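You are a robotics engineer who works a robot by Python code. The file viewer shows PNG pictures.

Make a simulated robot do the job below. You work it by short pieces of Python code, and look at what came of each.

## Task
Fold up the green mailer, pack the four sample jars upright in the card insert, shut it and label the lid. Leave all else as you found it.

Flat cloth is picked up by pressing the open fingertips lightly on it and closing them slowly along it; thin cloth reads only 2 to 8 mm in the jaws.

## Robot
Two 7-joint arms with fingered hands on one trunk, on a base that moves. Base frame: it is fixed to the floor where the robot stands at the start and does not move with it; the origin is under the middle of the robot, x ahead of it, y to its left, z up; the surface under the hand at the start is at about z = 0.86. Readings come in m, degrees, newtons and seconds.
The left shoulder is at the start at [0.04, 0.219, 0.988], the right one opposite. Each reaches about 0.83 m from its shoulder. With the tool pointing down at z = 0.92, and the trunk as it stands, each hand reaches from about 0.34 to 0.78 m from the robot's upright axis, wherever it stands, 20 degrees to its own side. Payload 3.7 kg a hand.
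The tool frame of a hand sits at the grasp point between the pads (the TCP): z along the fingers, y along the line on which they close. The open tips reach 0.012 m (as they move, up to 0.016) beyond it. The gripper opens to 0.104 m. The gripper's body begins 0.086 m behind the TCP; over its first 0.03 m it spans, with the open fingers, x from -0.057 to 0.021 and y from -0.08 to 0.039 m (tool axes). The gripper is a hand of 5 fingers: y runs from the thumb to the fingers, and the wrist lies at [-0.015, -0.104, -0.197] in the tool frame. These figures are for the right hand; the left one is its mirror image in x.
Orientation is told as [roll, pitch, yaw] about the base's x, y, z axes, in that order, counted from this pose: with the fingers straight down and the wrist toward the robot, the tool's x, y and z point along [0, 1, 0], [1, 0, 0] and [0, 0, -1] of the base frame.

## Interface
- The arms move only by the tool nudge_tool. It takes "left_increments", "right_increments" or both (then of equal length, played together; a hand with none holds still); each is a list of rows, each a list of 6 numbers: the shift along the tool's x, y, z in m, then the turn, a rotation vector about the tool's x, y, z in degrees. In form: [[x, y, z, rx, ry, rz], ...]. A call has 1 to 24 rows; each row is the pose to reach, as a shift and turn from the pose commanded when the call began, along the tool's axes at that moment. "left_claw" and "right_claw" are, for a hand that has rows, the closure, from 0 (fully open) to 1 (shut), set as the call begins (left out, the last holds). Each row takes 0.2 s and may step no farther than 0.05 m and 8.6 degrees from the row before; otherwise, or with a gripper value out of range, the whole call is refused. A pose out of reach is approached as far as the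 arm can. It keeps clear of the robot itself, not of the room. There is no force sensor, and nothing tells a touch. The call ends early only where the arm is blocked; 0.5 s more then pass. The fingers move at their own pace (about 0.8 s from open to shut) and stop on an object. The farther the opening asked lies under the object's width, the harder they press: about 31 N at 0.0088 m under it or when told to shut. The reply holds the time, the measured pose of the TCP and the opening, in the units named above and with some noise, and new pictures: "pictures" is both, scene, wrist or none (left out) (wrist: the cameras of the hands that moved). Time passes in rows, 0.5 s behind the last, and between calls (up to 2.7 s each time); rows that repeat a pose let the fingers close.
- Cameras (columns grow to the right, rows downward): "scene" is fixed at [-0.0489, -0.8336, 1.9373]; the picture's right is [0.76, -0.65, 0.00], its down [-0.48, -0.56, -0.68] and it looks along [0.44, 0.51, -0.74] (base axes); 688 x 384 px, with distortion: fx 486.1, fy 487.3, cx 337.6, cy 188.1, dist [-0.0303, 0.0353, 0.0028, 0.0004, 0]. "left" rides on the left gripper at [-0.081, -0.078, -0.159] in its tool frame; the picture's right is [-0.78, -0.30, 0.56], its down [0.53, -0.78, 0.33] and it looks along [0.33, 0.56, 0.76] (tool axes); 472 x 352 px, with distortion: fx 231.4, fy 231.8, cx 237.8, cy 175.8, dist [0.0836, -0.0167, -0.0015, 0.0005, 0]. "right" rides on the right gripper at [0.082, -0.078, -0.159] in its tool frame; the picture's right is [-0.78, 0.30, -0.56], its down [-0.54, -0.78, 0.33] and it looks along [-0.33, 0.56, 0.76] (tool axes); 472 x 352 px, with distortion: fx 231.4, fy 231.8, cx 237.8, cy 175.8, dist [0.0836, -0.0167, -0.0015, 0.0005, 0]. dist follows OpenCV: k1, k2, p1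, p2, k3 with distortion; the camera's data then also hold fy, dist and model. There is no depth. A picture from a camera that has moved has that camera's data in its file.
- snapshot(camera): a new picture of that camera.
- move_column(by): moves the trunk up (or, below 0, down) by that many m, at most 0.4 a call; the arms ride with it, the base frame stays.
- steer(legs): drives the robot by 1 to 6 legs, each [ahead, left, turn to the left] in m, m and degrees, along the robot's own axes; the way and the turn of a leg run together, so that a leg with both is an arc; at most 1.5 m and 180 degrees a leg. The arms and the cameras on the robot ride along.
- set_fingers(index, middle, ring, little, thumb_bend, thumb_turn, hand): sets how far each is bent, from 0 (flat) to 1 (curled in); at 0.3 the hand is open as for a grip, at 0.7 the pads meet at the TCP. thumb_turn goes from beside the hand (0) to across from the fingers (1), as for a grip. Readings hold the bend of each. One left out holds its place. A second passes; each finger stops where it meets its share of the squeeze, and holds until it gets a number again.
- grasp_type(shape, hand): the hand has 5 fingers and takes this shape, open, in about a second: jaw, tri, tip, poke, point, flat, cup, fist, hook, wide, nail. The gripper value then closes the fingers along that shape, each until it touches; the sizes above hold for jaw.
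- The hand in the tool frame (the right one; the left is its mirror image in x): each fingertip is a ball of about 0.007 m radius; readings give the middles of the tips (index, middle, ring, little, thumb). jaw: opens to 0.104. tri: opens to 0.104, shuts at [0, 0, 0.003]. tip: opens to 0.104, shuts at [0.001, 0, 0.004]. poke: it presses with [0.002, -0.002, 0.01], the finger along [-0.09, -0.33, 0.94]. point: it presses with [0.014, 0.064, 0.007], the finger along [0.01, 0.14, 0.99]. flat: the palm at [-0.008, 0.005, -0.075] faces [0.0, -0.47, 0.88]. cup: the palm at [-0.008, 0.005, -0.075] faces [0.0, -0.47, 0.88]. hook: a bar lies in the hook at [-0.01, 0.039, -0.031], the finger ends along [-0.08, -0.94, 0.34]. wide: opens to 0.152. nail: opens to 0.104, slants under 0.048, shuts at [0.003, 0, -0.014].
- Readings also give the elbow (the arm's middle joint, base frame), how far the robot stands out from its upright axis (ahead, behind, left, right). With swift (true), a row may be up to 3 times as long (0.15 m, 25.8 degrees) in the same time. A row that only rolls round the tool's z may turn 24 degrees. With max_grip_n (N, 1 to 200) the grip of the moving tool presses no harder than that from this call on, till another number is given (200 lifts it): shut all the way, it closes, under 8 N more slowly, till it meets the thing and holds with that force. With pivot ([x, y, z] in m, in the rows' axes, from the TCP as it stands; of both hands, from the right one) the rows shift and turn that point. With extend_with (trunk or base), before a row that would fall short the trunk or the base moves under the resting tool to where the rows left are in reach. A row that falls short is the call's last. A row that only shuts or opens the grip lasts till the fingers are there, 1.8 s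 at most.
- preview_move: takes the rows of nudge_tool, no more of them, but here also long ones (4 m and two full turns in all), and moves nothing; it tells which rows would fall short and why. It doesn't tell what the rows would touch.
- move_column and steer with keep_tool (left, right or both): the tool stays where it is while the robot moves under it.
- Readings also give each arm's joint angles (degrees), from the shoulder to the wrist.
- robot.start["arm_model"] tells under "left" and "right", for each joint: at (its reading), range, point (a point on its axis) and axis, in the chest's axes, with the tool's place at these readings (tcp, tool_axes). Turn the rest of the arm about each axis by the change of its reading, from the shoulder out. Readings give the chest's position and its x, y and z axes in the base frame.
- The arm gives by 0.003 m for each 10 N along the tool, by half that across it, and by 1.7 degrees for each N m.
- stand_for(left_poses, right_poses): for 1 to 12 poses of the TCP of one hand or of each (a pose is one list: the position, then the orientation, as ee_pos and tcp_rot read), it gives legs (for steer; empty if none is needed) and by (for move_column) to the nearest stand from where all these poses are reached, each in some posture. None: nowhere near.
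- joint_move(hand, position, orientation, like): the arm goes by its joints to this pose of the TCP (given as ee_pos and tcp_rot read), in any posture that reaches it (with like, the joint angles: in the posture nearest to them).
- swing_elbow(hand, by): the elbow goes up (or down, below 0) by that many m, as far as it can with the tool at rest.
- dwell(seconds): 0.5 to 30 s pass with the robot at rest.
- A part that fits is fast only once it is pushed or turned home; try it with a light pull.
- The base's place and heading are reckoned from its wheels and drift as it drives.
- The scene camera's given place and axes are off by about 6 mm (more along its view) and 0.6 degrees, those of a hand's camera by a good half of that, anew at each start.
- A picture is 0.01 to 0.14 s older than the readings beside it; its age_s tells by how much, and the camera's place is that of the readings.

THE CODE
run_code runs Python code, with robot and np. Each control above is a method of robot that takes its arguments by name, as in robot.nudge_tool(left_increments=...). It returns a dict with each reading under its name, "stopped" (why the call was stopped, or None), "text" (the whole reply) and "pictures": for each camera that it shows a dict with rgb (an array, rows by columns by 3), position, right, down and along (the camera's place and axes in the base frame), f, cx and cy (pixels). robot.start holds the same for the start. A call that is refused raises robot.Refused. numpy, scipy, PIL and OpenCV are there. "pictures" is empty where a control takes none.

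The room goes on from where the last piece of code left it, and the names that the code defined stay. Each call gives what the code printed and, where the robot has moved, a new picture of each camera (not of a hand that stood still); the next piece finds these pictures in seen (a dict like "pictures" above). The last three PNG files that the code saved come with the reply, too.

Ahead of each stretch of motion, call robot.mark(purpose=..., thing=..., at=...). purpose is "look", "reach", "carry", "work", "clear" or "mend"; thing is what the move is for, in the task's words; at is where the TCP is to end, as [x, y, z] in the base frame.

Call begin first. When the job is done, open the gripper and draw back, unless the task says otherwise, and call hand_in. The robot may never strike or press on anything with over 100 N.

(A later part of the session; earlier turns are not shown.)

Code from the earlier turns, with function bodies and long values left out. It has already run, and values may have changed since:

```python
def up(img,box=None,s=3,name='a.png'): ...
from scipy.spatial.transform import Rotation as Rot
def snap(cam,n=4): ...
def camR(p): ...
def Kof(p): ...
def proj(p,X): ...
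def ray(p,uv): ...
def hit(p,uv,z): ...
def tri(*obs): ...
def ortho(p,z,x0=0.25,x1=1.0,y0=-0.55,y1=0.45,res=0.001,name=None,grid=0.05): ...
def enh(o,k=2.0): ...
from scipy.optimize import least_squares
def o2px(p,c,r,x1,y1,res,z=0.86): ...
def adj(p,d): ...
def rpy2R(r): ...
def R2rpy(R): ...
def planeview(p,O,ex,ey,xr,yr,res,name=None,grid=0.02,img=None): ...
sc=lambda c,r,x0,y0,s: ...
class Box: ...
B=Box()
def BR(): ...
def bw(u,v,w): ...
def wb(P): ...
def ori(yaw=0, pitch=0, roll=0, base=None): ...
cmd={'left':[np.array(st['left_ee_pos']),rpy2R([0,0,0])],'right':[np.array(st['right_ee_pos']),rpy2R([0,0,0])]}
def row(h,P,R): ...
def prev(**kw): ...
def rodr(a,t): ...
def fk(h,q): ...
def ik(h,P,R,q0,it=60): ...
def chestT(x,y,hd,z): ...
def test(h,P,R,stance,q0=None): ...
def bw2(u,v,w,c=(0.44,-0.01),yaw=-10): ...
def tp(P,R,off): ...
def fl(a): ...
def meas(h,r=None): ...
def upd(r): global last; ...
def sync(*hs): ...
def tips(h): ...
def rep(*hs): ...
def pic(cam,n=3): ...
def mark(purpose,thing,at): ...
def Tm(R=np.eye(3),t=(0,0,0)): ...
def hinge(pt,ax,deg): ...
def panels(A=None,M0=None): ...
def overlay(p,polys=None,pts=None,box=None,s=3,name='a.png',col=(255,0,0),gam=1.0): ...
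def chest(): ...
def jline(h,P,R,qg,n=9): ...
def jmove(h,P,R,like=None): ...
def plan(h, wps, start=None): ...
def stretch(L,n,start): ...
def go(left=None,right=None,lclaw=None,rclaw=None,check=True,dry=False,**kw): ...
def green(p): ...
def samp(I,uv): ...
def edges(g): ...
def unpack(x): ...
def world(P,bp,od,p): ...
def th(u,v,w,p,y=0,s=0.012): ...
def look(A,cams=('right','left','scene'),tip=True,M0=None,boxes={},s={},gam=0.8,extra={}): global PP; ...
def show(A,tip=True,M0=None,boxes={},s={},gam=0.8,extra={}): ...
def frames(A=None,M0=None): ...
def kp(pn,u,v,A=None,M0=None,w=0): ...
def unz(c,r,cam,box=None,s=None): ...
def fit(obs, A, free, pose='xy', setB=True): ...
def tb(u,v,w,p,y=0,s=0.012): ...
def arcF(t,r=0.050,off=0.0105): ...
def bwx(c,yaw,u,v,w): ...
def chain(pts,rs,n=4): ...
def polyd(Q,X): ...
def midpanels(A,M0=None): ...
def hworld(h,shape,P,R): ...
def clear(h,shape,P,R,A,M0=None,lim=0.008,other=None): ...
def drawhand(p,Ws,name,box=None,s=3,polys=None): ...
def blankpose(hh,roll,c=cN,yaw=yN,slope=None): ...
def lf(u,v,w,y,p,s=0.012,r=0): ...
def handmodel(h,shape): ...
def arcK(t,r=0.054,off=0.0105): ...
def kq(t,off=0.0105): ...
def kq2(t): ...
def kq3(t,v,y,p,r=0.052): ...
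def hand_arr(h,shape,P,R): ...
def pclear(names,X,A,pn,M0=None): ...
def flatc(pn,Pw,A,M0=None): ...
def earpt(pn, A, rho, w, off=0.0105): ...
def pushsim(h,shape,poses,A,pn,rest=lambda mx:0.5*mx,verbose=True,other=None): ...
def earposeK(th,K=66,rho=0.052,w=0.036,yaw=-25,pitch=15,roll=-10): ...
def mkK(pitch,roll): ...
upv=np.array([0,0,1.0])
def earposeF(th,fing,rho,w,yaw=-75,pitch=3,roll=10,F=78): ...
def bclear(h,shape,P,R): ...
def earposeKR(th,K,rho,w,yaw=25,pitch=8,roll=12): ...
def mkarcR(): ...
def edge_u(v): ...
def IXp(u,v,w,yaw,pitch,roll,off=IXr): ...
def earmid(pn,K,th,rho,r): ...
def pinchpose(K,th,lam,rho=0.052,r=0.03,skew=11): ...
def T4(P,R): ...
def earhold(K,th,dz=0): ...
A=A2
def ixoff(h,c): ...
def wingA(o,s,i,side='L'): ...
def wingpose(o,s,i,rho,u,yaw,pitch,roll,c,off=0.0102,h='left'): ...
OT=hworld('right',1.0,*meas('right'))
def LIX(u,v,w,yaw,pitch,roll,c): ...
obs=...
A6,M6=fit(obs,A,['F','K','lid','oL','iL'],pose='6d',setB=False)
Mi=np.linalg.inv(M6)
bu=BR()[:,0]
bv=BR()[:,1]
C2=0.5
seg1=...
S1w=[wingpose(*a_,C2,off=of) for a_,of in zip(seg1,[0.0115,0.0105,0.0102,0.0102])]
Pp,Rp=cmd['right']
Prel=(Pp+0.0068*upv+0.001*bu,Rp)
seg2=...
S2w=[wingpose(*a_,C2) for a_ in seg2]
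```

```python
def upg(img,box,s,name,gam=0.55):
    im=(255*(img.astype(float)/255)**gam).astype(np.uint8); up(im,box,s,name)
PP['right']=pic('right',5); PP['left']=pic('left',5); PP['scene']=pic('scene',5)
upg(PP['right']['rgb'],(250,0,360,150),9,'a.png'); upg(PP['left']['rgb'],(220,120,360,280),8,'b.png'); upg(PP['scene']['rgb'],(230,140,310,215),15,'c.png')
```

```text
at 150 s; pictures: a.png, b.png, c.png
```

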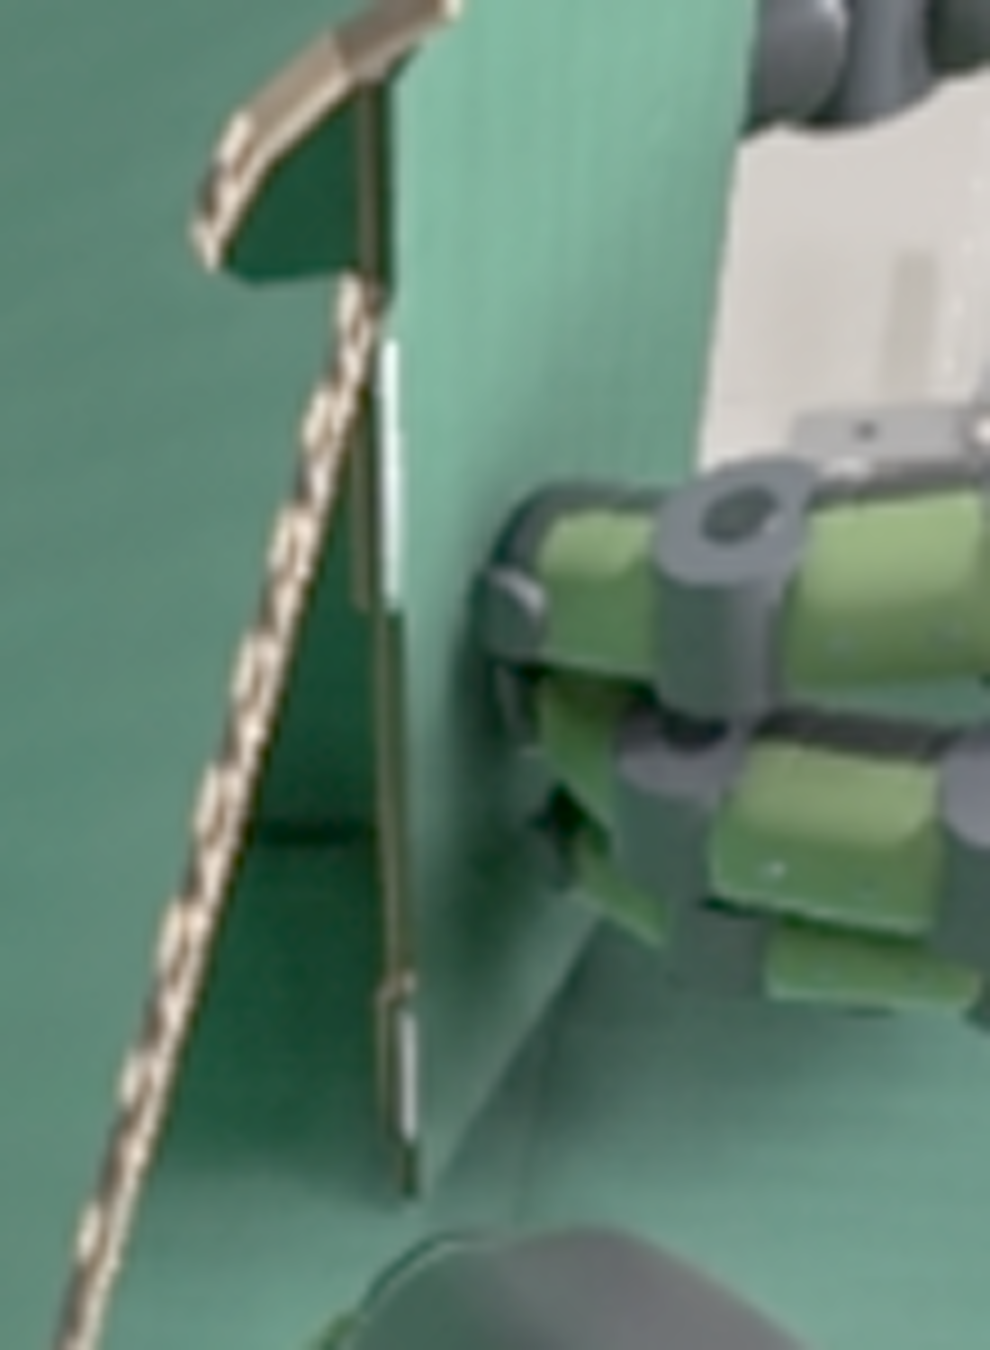

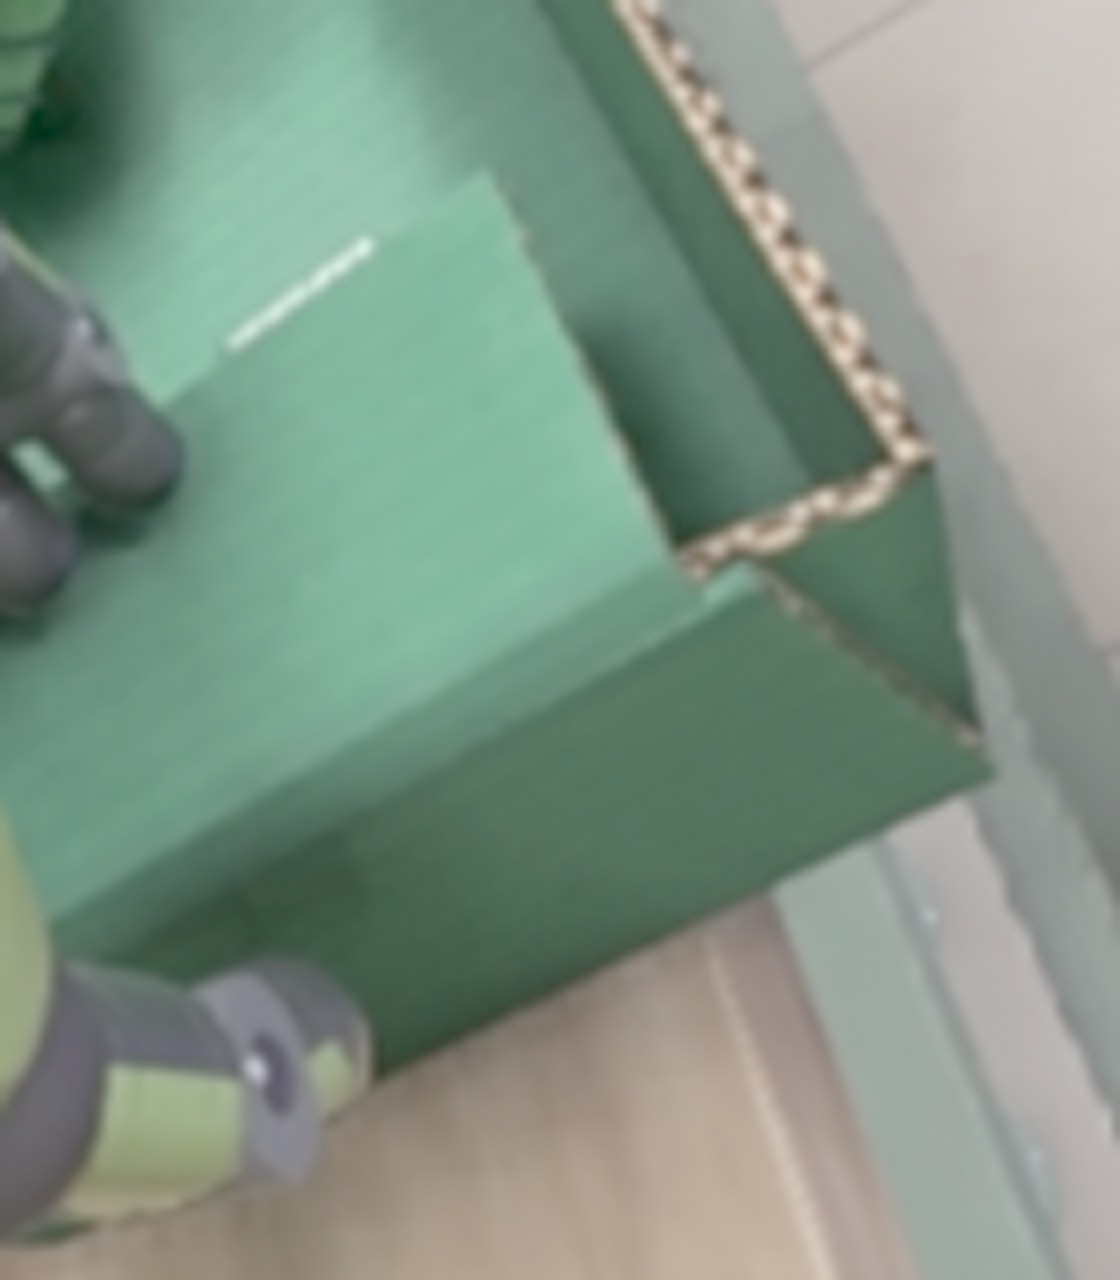

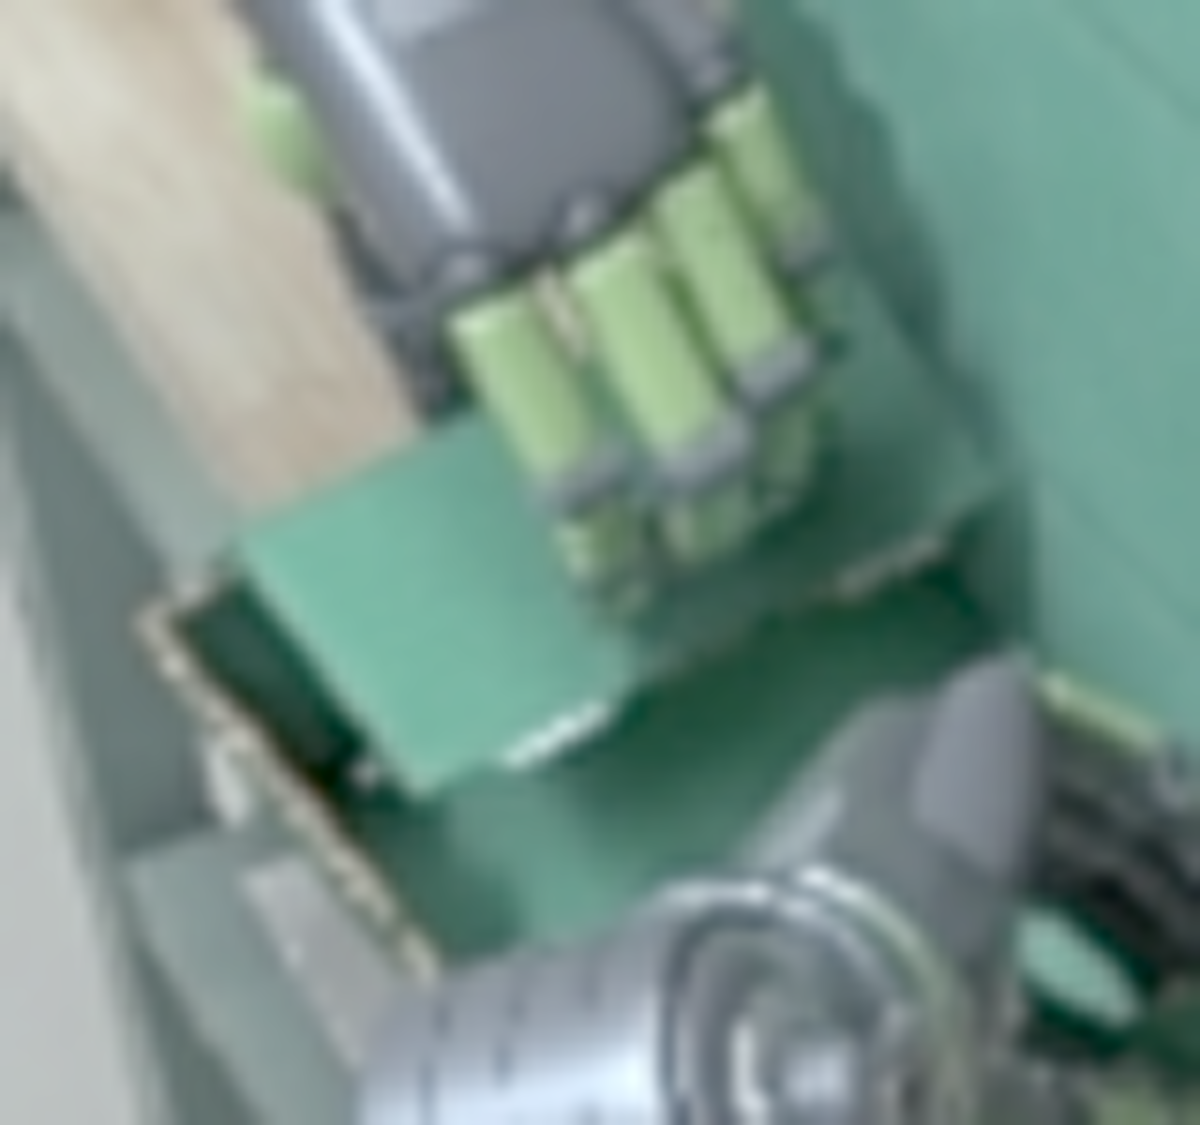

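```python
bL=((220,120,360,280),8); bR=((250,0,360,150),9); bS=((230,140,310,215),15)
def kpo(pn,u,v,A,w): return kp(pn,u,v,A,w=w)
pts=[('left','iL',-0.0667,0.248,-0.003,(488,172),bL),('right','iL',0.0667,0.248,-0.003,(420,1190),bR),('scene','iL',-0.0667,0.248,-0.003,(420,790),bS),('scene','iL',0.0667,0.248,-0.003,(1000,475),bS),
     ('left','iL',-0.023,0.251,-0.003,(228,345),bL),('left','iL',-0.052,0.251,-0.003,(372,240),bL),('right','iL',-0.052,0.251,-0.003,(392,342),bR),('right','iL',-0.023,0.251,-0.003,(396,606),bR),('right','iL',0.023,0.251,-0.003,(408,1015),bR),('right','iL',0.052,0.251,-0.003,(412,1135),bR),
     ('left','oL',-0.0715,0.1762,-0.003,(757,578),bL),('left','oL',-0.0715,0.1077,-0.003,(995,772),bL),('left','F',-0.1383,0.1046,-0.0015,(915,452),bL),('left','eFL',-0.1365,0.115,-0.0015,(840,496),bL),('left','eFL',-0.1365,0.13,-0.0015,(715,552),bL),
     ('right','F',-0.1383,-0.011,-0.0015,(355,280),bR)]
def resw(x,ret=False):
    A2=dict(A); A2.update(oL=x[0],sL=x[1],iL=x[2],F=x[3],eFL=x[4]); d=x[5]*bu+x[6]*bv; o=[]
    for cam,pn,u_,v_,w_,px,(bx,s_) in pts:
        q=np.ravel(proj(PP[cam],kp(pn,u_,v_,A2,w=w_)+d)); t=np.array(unz(px[0],px[1],cam,bx,s_)); o+=list(q-t)
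    return np.array(o)
s_=least_squares(resw,[90,40,70,73,92,0,0],loss='soft_l1',x_scale=[1,1,1,1,1,.001,.001]); print(np.round(s_.x,4)); print(np.round(s_.fun.reshape(-1,2),1).tolist())
A2=dict(A); A2.update(oL=s_.x[0],sL=s_.x[1],iL=s_.x[2],F=s_.x[3],eFL=s_.x[4])
for nm,a_ in [('hinge1',('oL',0,0.1762)),('hinge2',('iL',0,0.1837)),('tip',('iL',0,0.248)),('ear chamfer',('eFL',-0.1345,0.143)),('ear .125',('eFL',-0.1345,0.128))]: print(nm,np.round(wb(kp(*a_,A2)),4))
print(np.round([wb(t_) for t_ in tips('left')],4))
```

```text
[ 8.763250e+01  1.535173e+02 -5.198090e+01  7.384790e+01  6.797570e+01
  1.800000e-03 -2.300000e-03]
[[-0.6, -2.5], [0.6, -0.8], [0.1, 1.3], [0.8, 1.0], [-4.1, 0.9], [0.6, -3.3], [-0.9, -5.3], [-0.2, 1.4], [-0.1, -4.8], [0.2, -0.2], [-1.9, 0.6], [-1.5, -2.8], [0.8, -7.1], [-0.8, 1.1], [-0.7, 9.0], [-0.3, -0.6]]
hinge1 [0.     0.1105 0.0684]
hinge2 [-0.      0.1069  0.0619]
tip [0.     0.0434 0.0516]
ear chamfer [-0.0548  0.119   0.0704]
ear .125 [-0.0682  0.1134  0.0665]
[[-0.0135  0.056   0.0686]
 [ 0.0038  0.0588  0.071 ]
 [ 0.0197  0.0556  0.0748]
 [ 0.035   0.0558  0.0874]
 [-0.0071  0.1238  0.0639]]
at 150 s; pictures: none, as the robot has not moved
```

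```python
def thoff(h,c): return hworld(h,c,np.zeros(3),np.eye(3))['thumb'][-1,:3]
def LTH(u,v,w,yaw,pitch,roll,c):
    R=ori(yaw,pitch,roll); return tp(bw(u,v,w),R,thoff('left',c)),R
def solvephi(h,c,P,R,A,o=90,side='L'):
    n_,X=hand_arr(h,c,P,R); m=[i for i,n in enumerate(n_) if not n.startswith('thumb')]; X=X[m]; n_=[n_[i] for i in m]
    for ph in range(185,30,-1):
        A2=dict(A); A2.update({'o'+side:o,'s'+side:min(90,ph/2),'i'+side:ph-min(90,ph/2)})
        d,i=pclear(n_,X,A2,'i'+side)
        if d<0: return ph+1,n_[i],np.round(flatc('i'+side,X[i,:3],A2)-[0,0.1837*(1 if side=='L' else -1),0],3)
    return None
def solveF(h,c,P,R,A):
    n_,X=hand_arr(h,c,P,R); m=[i for i,n in enumerate(n_) if n.startswith('thumb') and int(n[5:])>=7]; X=X[m]; n_=[n_[i] for i in m]
    for F_ in range(100,60,-1):
        d,i=pclear(n_,X,dict(A,F=F_),'F')
        if d<0: return F_+1,n_[i]
    return None
CX=0.42
KX=[(-0.032,0.132,0.068,-80,13,2),(-0.075,0.132,0.062,-63,20,2),(-0.105,0.118,0.056,-49,25,2),(-0.106,0.094,0.053,-39,26,2),(-0.085,0.092,0.051,-38,25,2),(-0.083,0.093,0.048,-39,16,3),(-0.083,0.095,0.045,-40,8,5),(-0.083,0.097,0.041,-40,3,7)]
XW=[LTH(*k_,CX) for k_ in KX]
for k_,(P_,R_) in zip(KX,XW):
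    ph=solvephi('left',CX,P_,R_,A); F_=solveF('left',CX,P_,R_,A)
    A2=dict(A); A2.update(oL=90,sL=ph[0]/2,iL=ph[0]/2,F=max(74,F_[0]) if F_ else 74)
    print(np.round(wb(P_),3),ph,F_,[c for c in clear('left',CX,P_,R_,A2,lim=0.01,other=OT) if c[2]!='iL'][:6])
print(prev(left=XW))
```

```text
[-0.026  0.097  0.081] (91, 'index11', array([-0.025,  0.043, -0.01 ])) None []
[-0.06   0.102  0.079] (87, 'index11', array([-0.048,  0.037, -0.01 ])) None []
[-0.084  0.094  0.076] (87, 'index11', array([-0.065,  0.041, -0.01 ])) None []
[-0.081  0.074  0.074] (90, 'index11', array([-0.057,  0.056, -0.01 ])) (67, 'thumb14') [(8, 'thumb15', 'F')]
[-0.06   0.072  0.071] (94, 'middle11', array([-0.025,  0.043, -0.01 ])) (87, 'thumb15') [(1, 'thumb15', 'F'), (9, 'thumb14', 'eFL')]
[-0.056  0.071  0.063] (111, 'ring11', array([-0.011,  0.03 , -0.01 ])) (89, 'thumb15') [(0, 'thumb15', 'F'), (8, 'thumb14', 'eFL')]
[-0.055  0.071  0.055] (129, 'ring11', array([-0.009,  0.032, -0.01 ])) (89, 'thumb15') [(1, 'thumb15', 'F'), (7, 'thumb14', 'eFL'), (10, 'thumb14', 'oL')]
[-0.055  0.072  0.048] (141, 'ring11', array([-0.009,  0.035, -0.01 ])) (89, 'thumb15') [(1, 'thumb15', 'F'), (5, 'thumb15', 'eFL'), (8, 'thumb15', 'oL'), (9, 'thumb10', 'sL')]
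every row is in reach
left fingertips at the last pose, as now bent (base frame): [[0.403, -0.001, 0.908], [0.412, 0.013, 0.912], [0.424, 0.023, 0.916], [0.434, 0.033, 0.93], [0.357, 0.049, 0.906]]
at 150 s; pictures: scene
```

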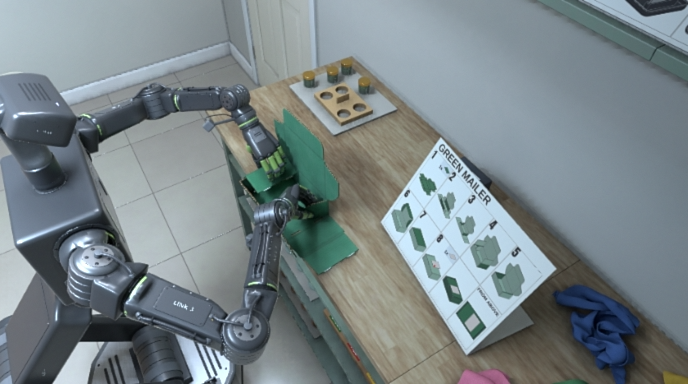

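```python
KX=[(-0.032,0.132,0.067,-80,13,1),(-0.075,0.132,0.060,-63,20,-2),(-0.105,0.118,0.053,-48,25,-4),(-0.107,0.095,0.051,-39,26,-3),(-0.086,0.093,0.050,-38,25,1),(-0.0845,0.094,0.047,-39,16,3),(-0.0845,0.096,0.044,-40,8,5),(-0.0845,0.098,0.040,-40,3,7)]
XW=[LTH(*k_,CX) for k_ in KX]
print([solvephi('left',CX,*p_,A) for p_ in XW])
Pp,Rp=cmd['right']; Pp2=Pp-0.0015*upv
mark('mend','mailer front wall (upright, so its ear goes under the side wall)',XW[4][0])
r=go(left=[(*p_,n_) for p_,n_ in zip(XW[:5],[3,3,3,2,2])],right=[(Pp2,Rp,1),(Pp2,Rp,12)],lclaw=CX)
A.update(oL=90,sL=45,iL=50,F=87); rep(); look(A)
```

```text
[(93, 'middle11', array([-0.008,  0.04 , -0.01 ])), (91, 'middle11', array([-0.033,  0.028, -0.01 ])), (93, 'middle11', array([-0.051,  0.028, -0.01 ])), (93, 'middle11', array([-0.047,  0.041, -0.01 ])), (95, 'middle11', array([-0.026,  0.042, -0.01 ])), (114, 'ring11', array([-0.012,  0.029, -0.01 ])), (131, 'ring11', array([-0.011,  0.032, -0.01 ])), (143, 'ring11', array([-0.01 ,  0.035, -0.01 ]))]
left tcp [0.3732 0.0258 0.9346] box [-0.062   0.0701  0.0735] err mm [-1.3 -3.   3.2] deg [ 0.1 -0.2 -0. ] gap 0.0604 bend [0.47, 0.47, 0.47, 0.47, 0.47, 0.99] q [ 50  33 -59 131  20 -74  48]
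right tcp [ 0.4481 -0.1292  0.8881] box [ 0.02   -0.0812  0.027 ] err mm [ 0.7 -0.4  4. ] deg [ 0.  -0.5 -0.1] gap 0.0 bend [0.7, 0.72, 0.72, 0.72, 0.68, 1.0] q [ 66  49 -74 110  52 -43 -30]
left tcp [0.3732 0.0258 0.9346] box [-0.062   0.0701  0.0735] err mm [-1.3 -3.   3.2] deg [ 0.1 -0.2 -0. ] gap 0.0604 bend [0.47, 0.47, 0.47, 0.47, 0.47, 0.99] q [ 50  33 -59 131  20 -74  48]
right tcp [ 0.4481 -0.1292  0.8881] box [ 0.02   -0.0812  0.027 ] err mm [ 0.7 -0.4  4. ] deg [ 0.  -0.5 -0.1] gap 0.0 bend [0.7, 0.72, 0.72, 0.72, 0.68, 1.0] q [ 66  49 -74 110  52 -43 -30]
at 153 s; pictures: scene, left, a.png, b.png, c.png
```

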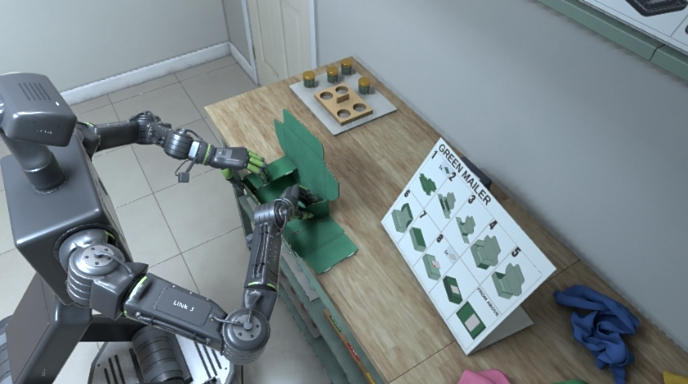

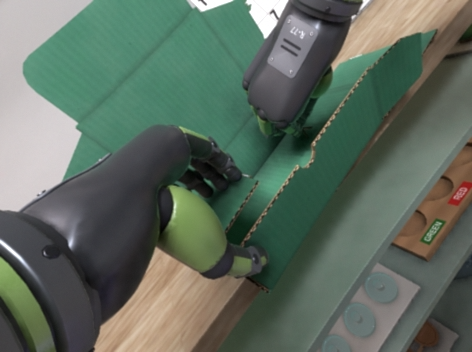

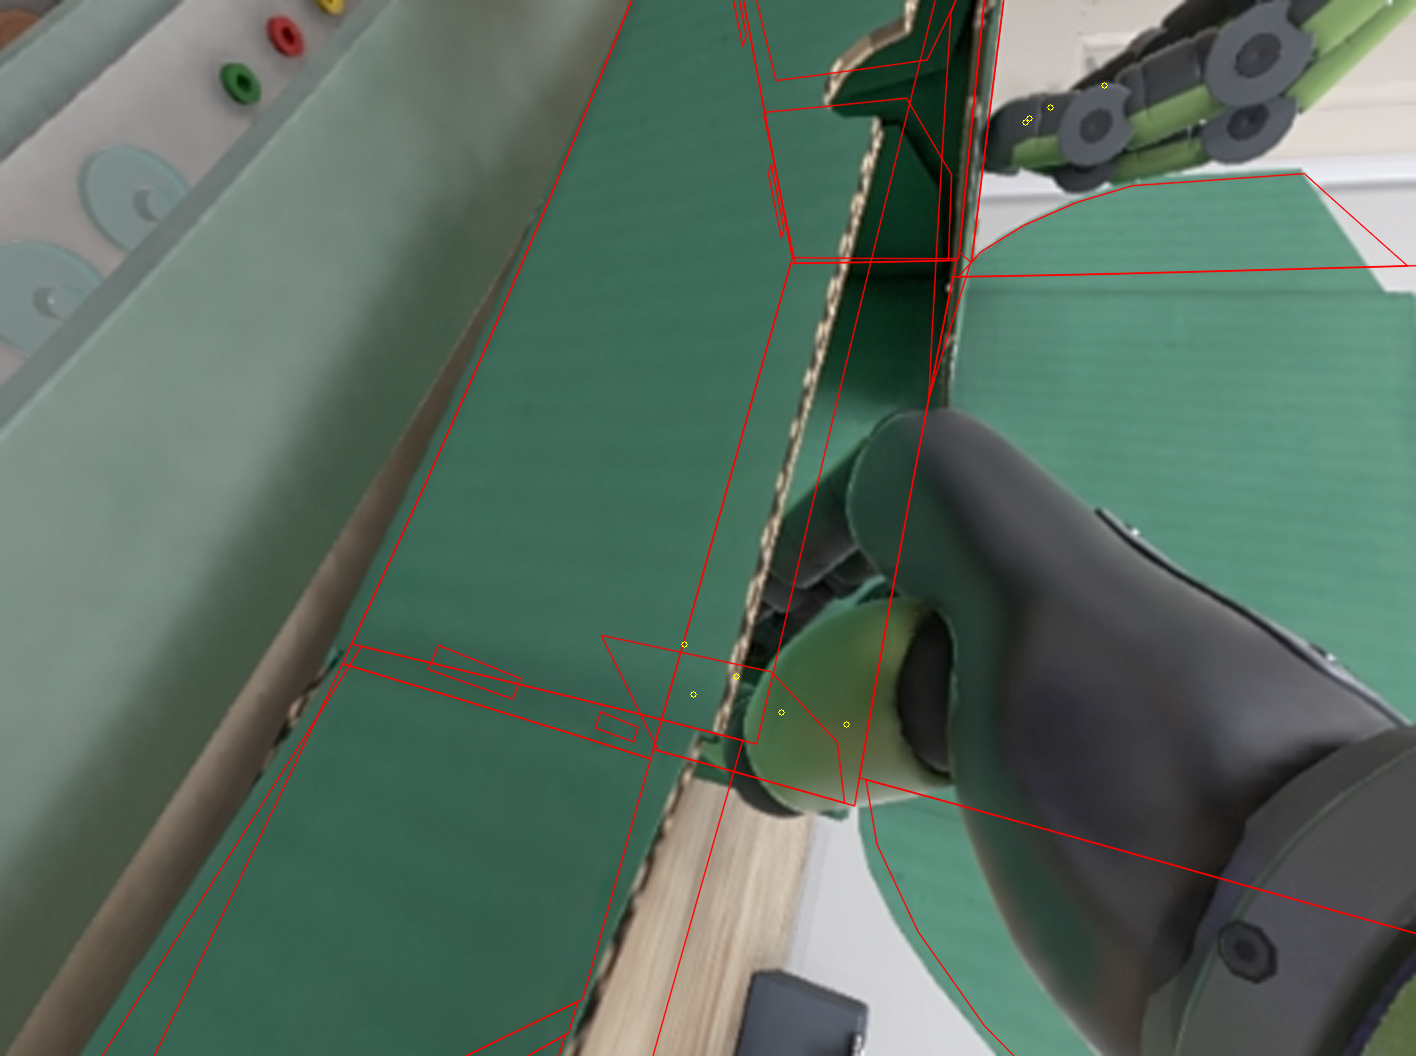

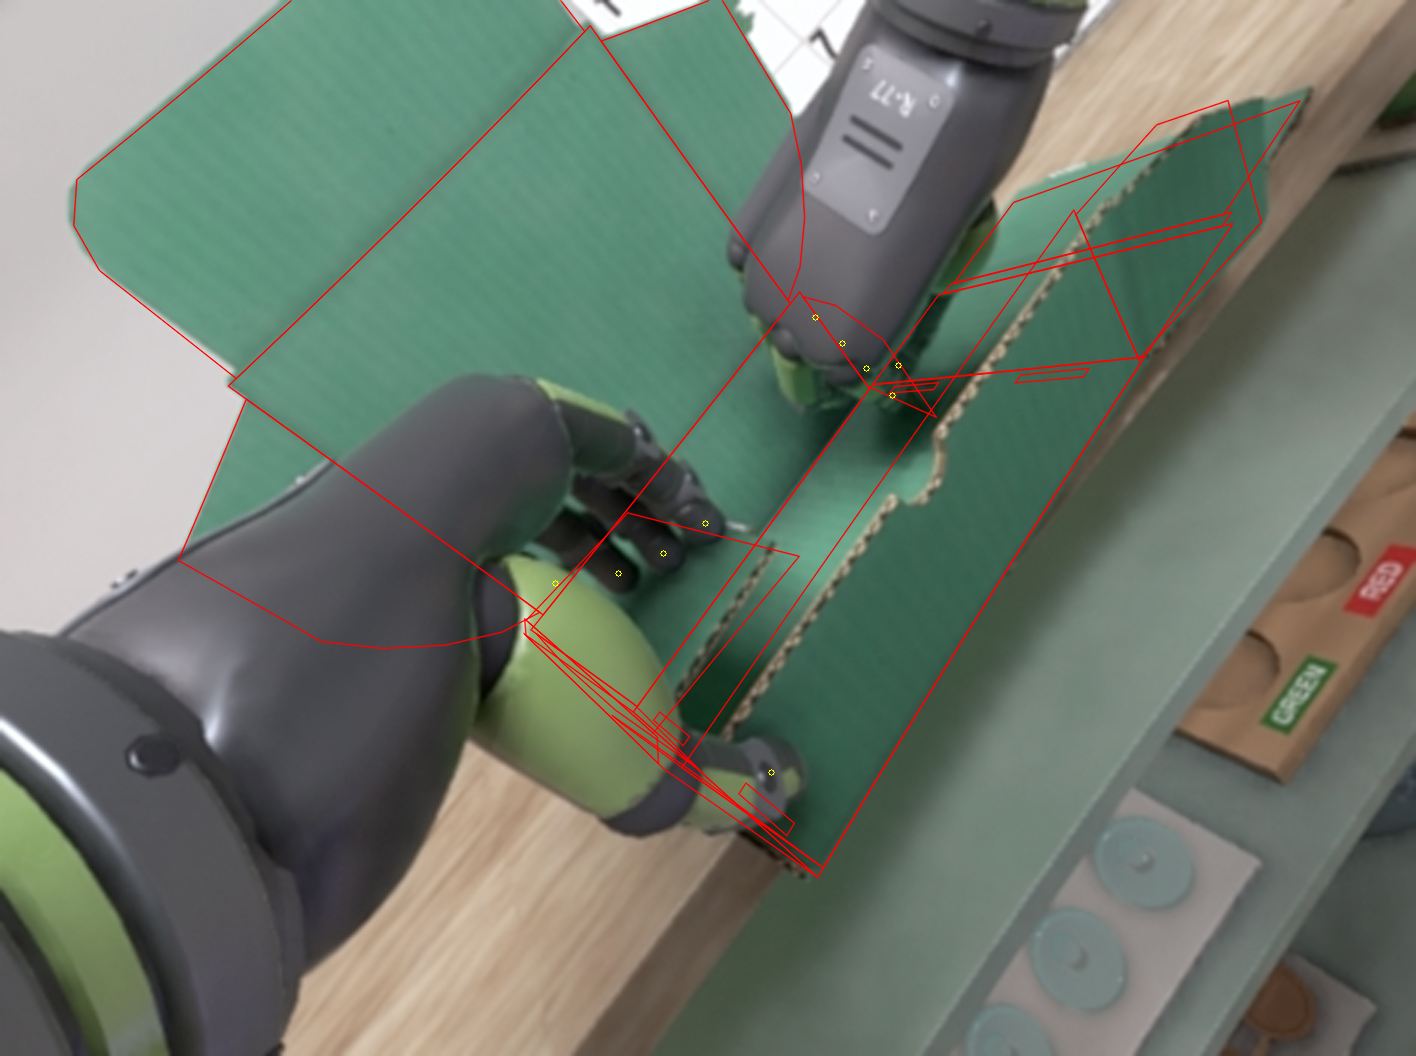

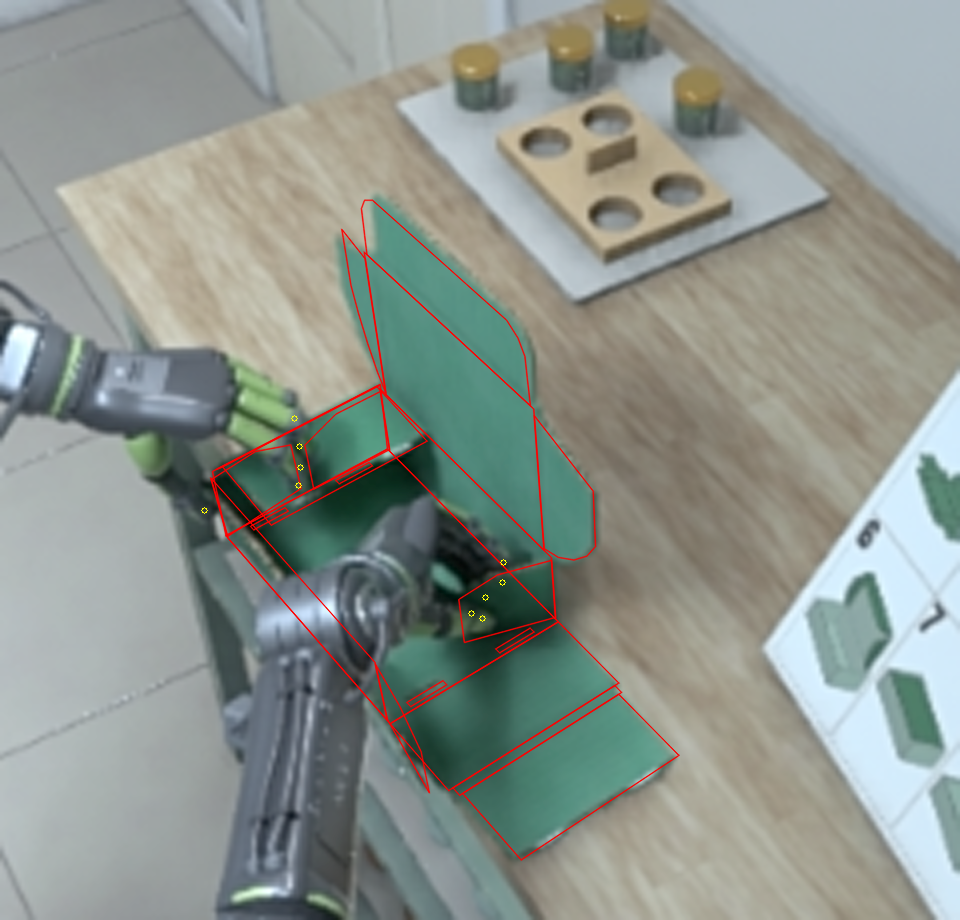

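```python
print(np.round([wb(t_) for t_ in tips('left')],4))
cor=0.0055*bu+0.001*bv-0.002*upv
path=[(XW[4][0]+cor,XW[4][1],1),(XW[5][0]+cor,XW[5][1],2),(XW[6][0]+cor,XW[6][1],2)]
mark('work','mailer left inner wall',path[-1][0])
r=go(left=path)
A.update(oL=90,sL=65,iL=65,F=87); rep(); look(A)
```

```text
[[-0.0376  0.0435  0.085 ]
 [-0.0273  0.0576  0.0854]
 [-0.019   0.071   0.0899]
 [-0.0127  0.0855  0.1022]
 [-0.0896  0.0919  0.0539]]
left tcp [0.3832 0.027  0.9162] box [-0.0521  0.0718  0.0551] err mm [-0.9 -1.3  3.1] deg [-0.1 -0.2  0.1] gap 0.0593 bend [0.47, 0.46, 0.46, 0.47, 0.47, 1.0] q [ 60  27 -60 120  36 -86  41]
left tcp [0.3832 0.027  0.9162] box [-0.0521  0.0718  0.0551] err mm [-0.9 -1.3  3.1] deg [-0.1 -0.2  0.1] gap 0.0593 bend [0.47, 0.46, 0.46, 0.47, 0.47, 1.0] q [ 60  27 -60 120  36 -86  41]
right tcp [ 0.448  -0.1294  0.8881] box [ 0.0199 -0.0814  0.027 ] err mm [ 0.6 -0.6  4. ] deg [ 0.  -0.5  0. ] gap 0.0 bend [0.7, 0.72, 0.72, 0.72, 0.68, 1.0] q [ 66  49 -74 110  52 -43 -30]
at 154 s; pictures: scene, left, a.png, b.png, c.png
```

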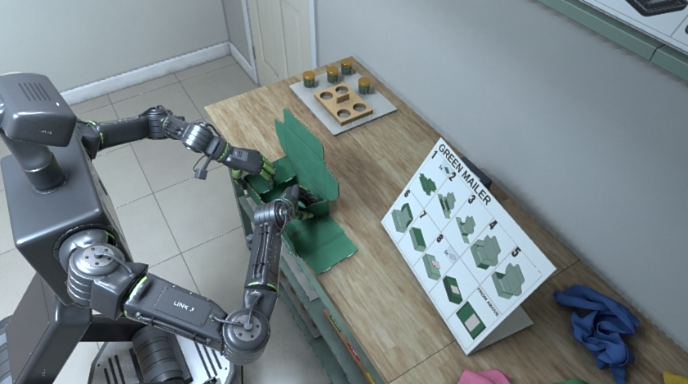

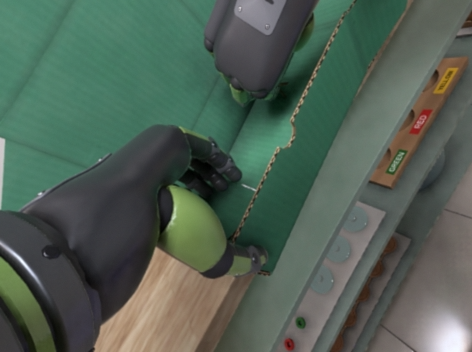

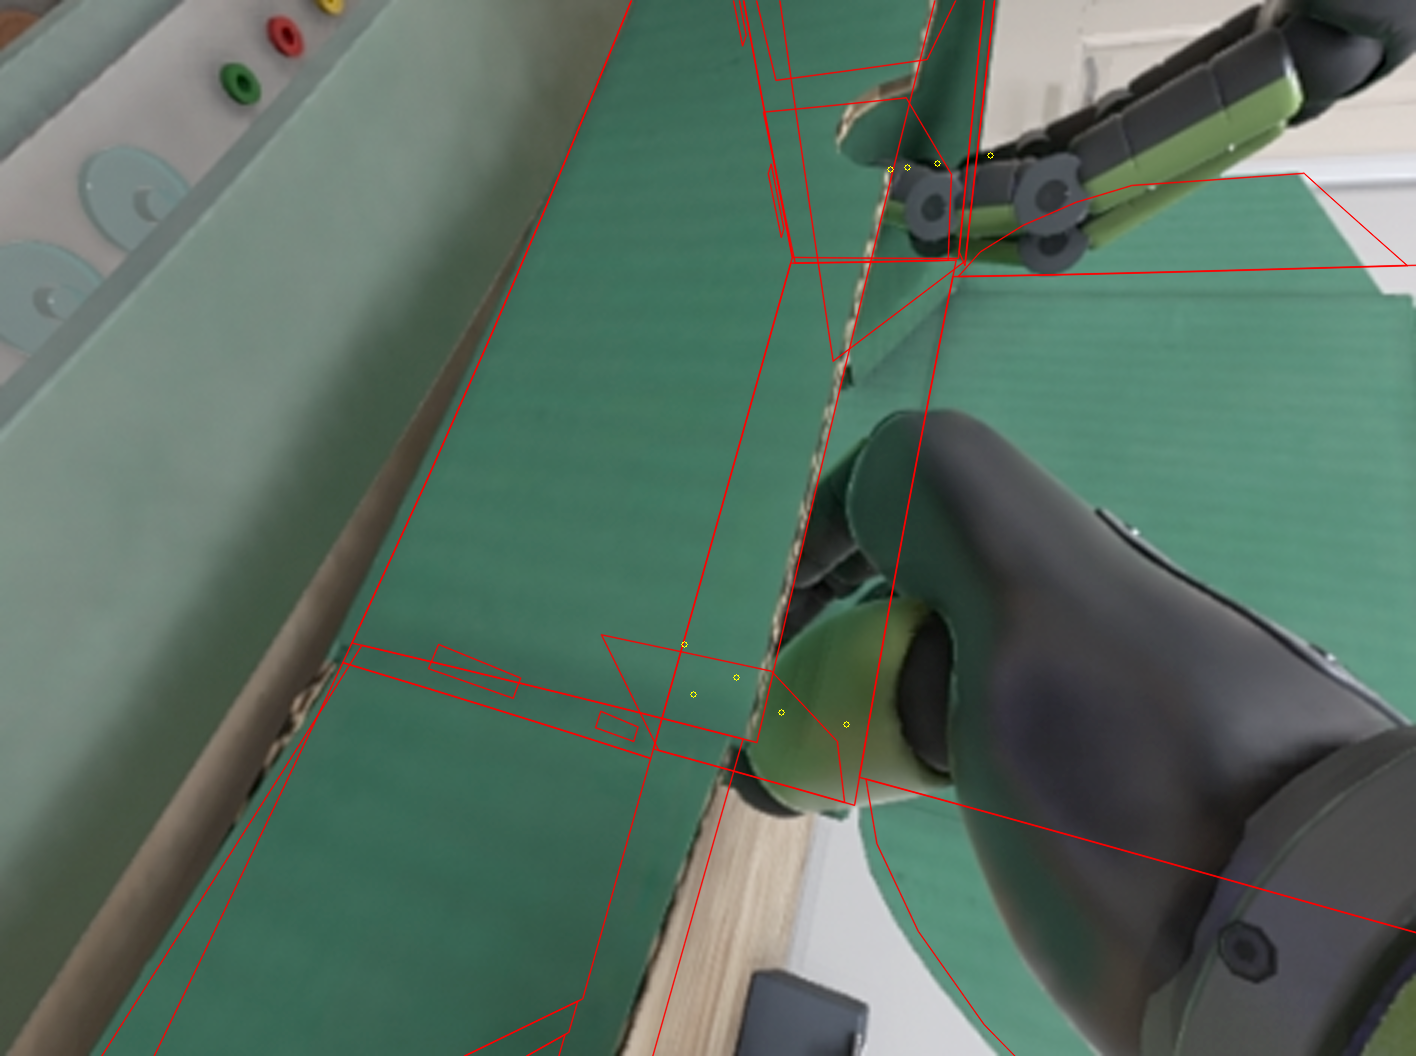

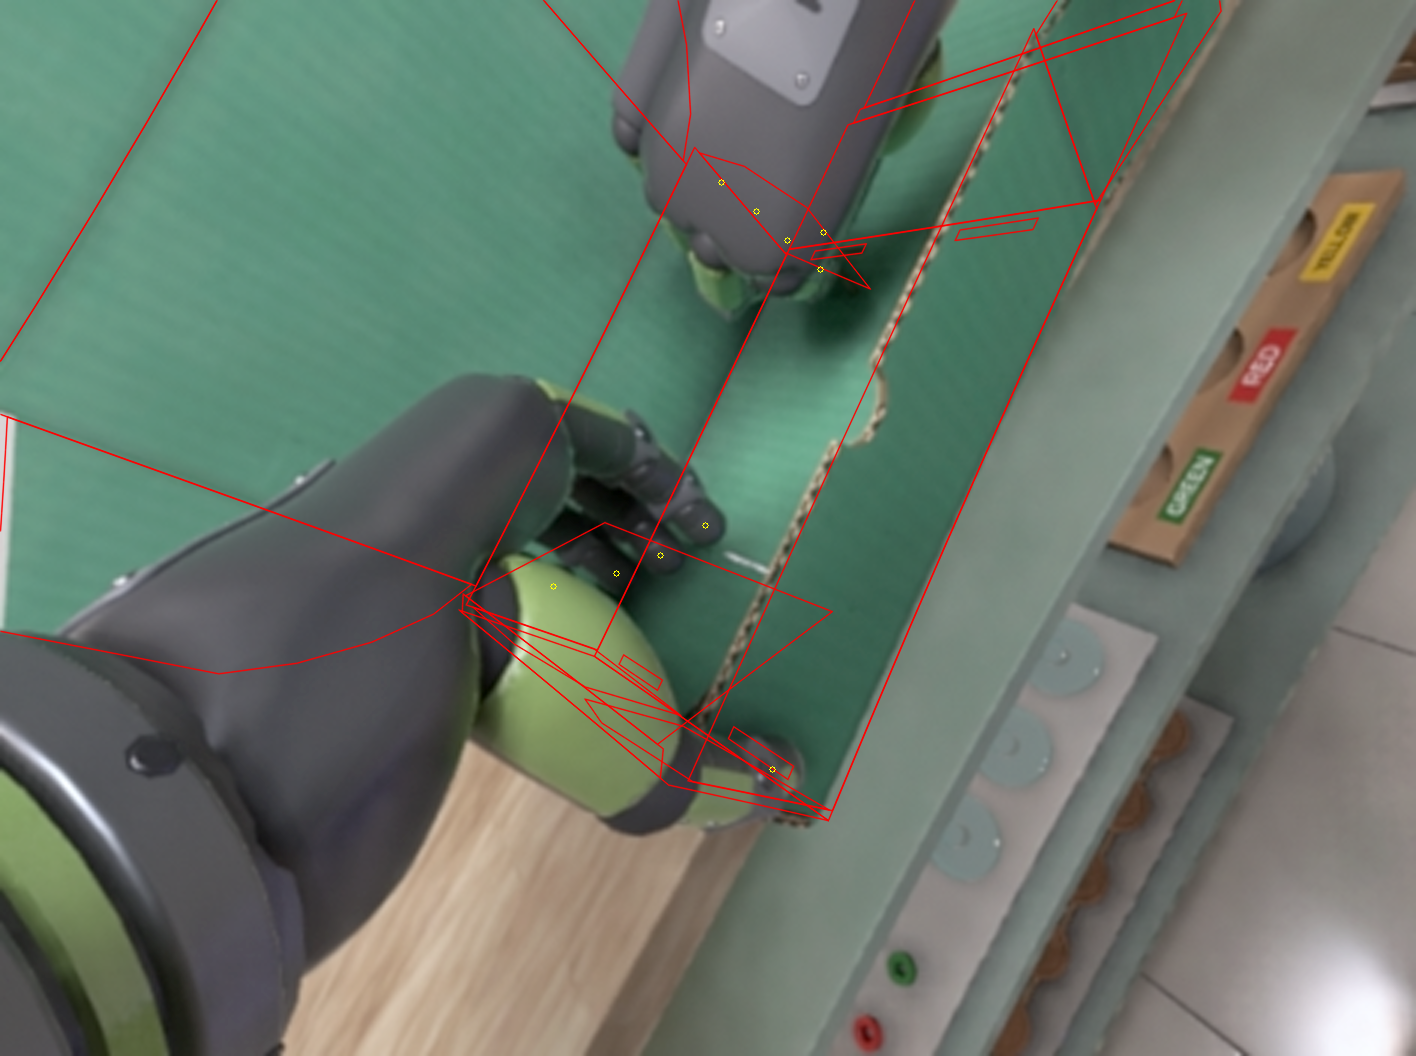

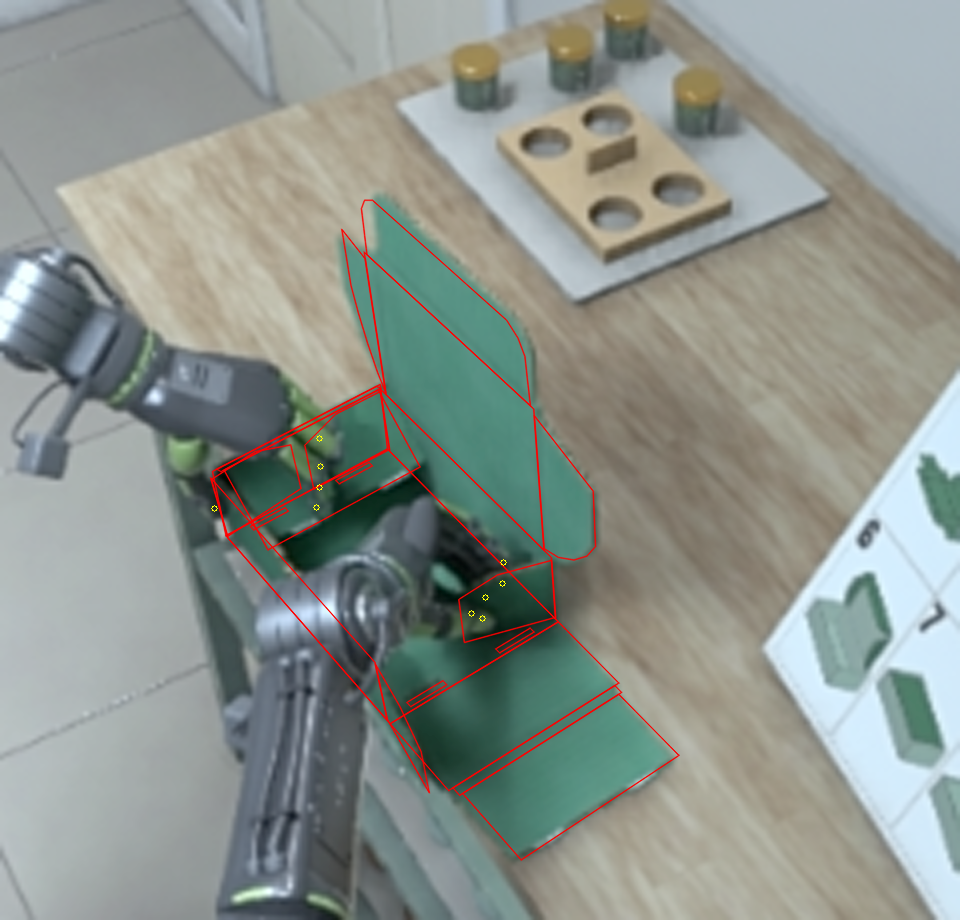

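```python
print(np.round([wb(t_) for t_ in tips('left')],4))
k8=LTH(-0.0785,0.100,0.033,-44,3,7,CX); print(solvephi('left',CX,*k8,A),solveF('left',CX,*k8,A),clear('left',CX,*k8,wingA(90,70,70),lim=0.01))
mark('work','mailer left inner wall',k8[0])
r=go(left=[(*k8,2)])
A.update(oL=88,sL=72,iL=70,F=87); rep(); look(A); print(np.round([wb(t_) for t_ in tips('left')],4))
```

```text
[[-0.0269  0.0434  0.0554]
 [-0.0151  0.0574  0.0572]
 [-0.0065  0.0683  0.0634]
 [ 0.0022  0.0806  0.0768]
 [-0.0808  0.0953  0.0465]]
(146, 'ring11', array([-0.006,  0.042, -0.01 ])) (96, 'thumb15') [(-5, 'thumb15', 'F'), (-4, 'ring11', 'iL'), (-2, 'little11', 'iL'), (-1, 'thumb12', 'eFL'), (2, 'middle11', 'iL'), (3, 'thumb15', 'oL'), (5, 'thumb9', 'sL'), (7, 'thumb10', 'iL')]
left tcp [0.3842 0.0248 0.9048] box [-0.051   0.0697  0.0437] err mm [ 1.  -3.9  3.9] deg [-0.2 -0.2  0.1] gap 0.0602 bend [0.47, 0.47, 0.46, 0.47, 0.47, 1.0] q [ 62  26 -63 116  41 -86  36]
left tcp [0.3842 0.0248 0.9048] box [-0.051   0.0697  0.0437] err mm [ 1.  -3.9  3.9] deg [-0.2 -0.2  0.1] gap 0.0602 bend [0.47, 0.47, 0.46, 0.47, 0.47, 1.0] q [ 62  26 -63 116  41 -86  36]
right tcp [ 0.4481 -0.1294  0.888 ] box [ 0.02   -0.0814  0.0269] err mm [ 0.7 -0.6  3.9] deg [ 0.  -0.5  0. ] gap 0.0 bend [0.7, 0.72, 0.72, 0.72, 0.68, 1.0] q [ 66  49 -74 110  52 -44 -30]
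[[-0.0277  0.0398  0.0406]
 [-0.0162  0.0529  0.0429]
 [-0.0055  0.0625  0.0497]
 [ 0.0045  0.073   0.0637]
 [-0.0784  0.0956  0.0383]]
at 155 s; pictures: scene, left, a.png, b.png, c.png
```

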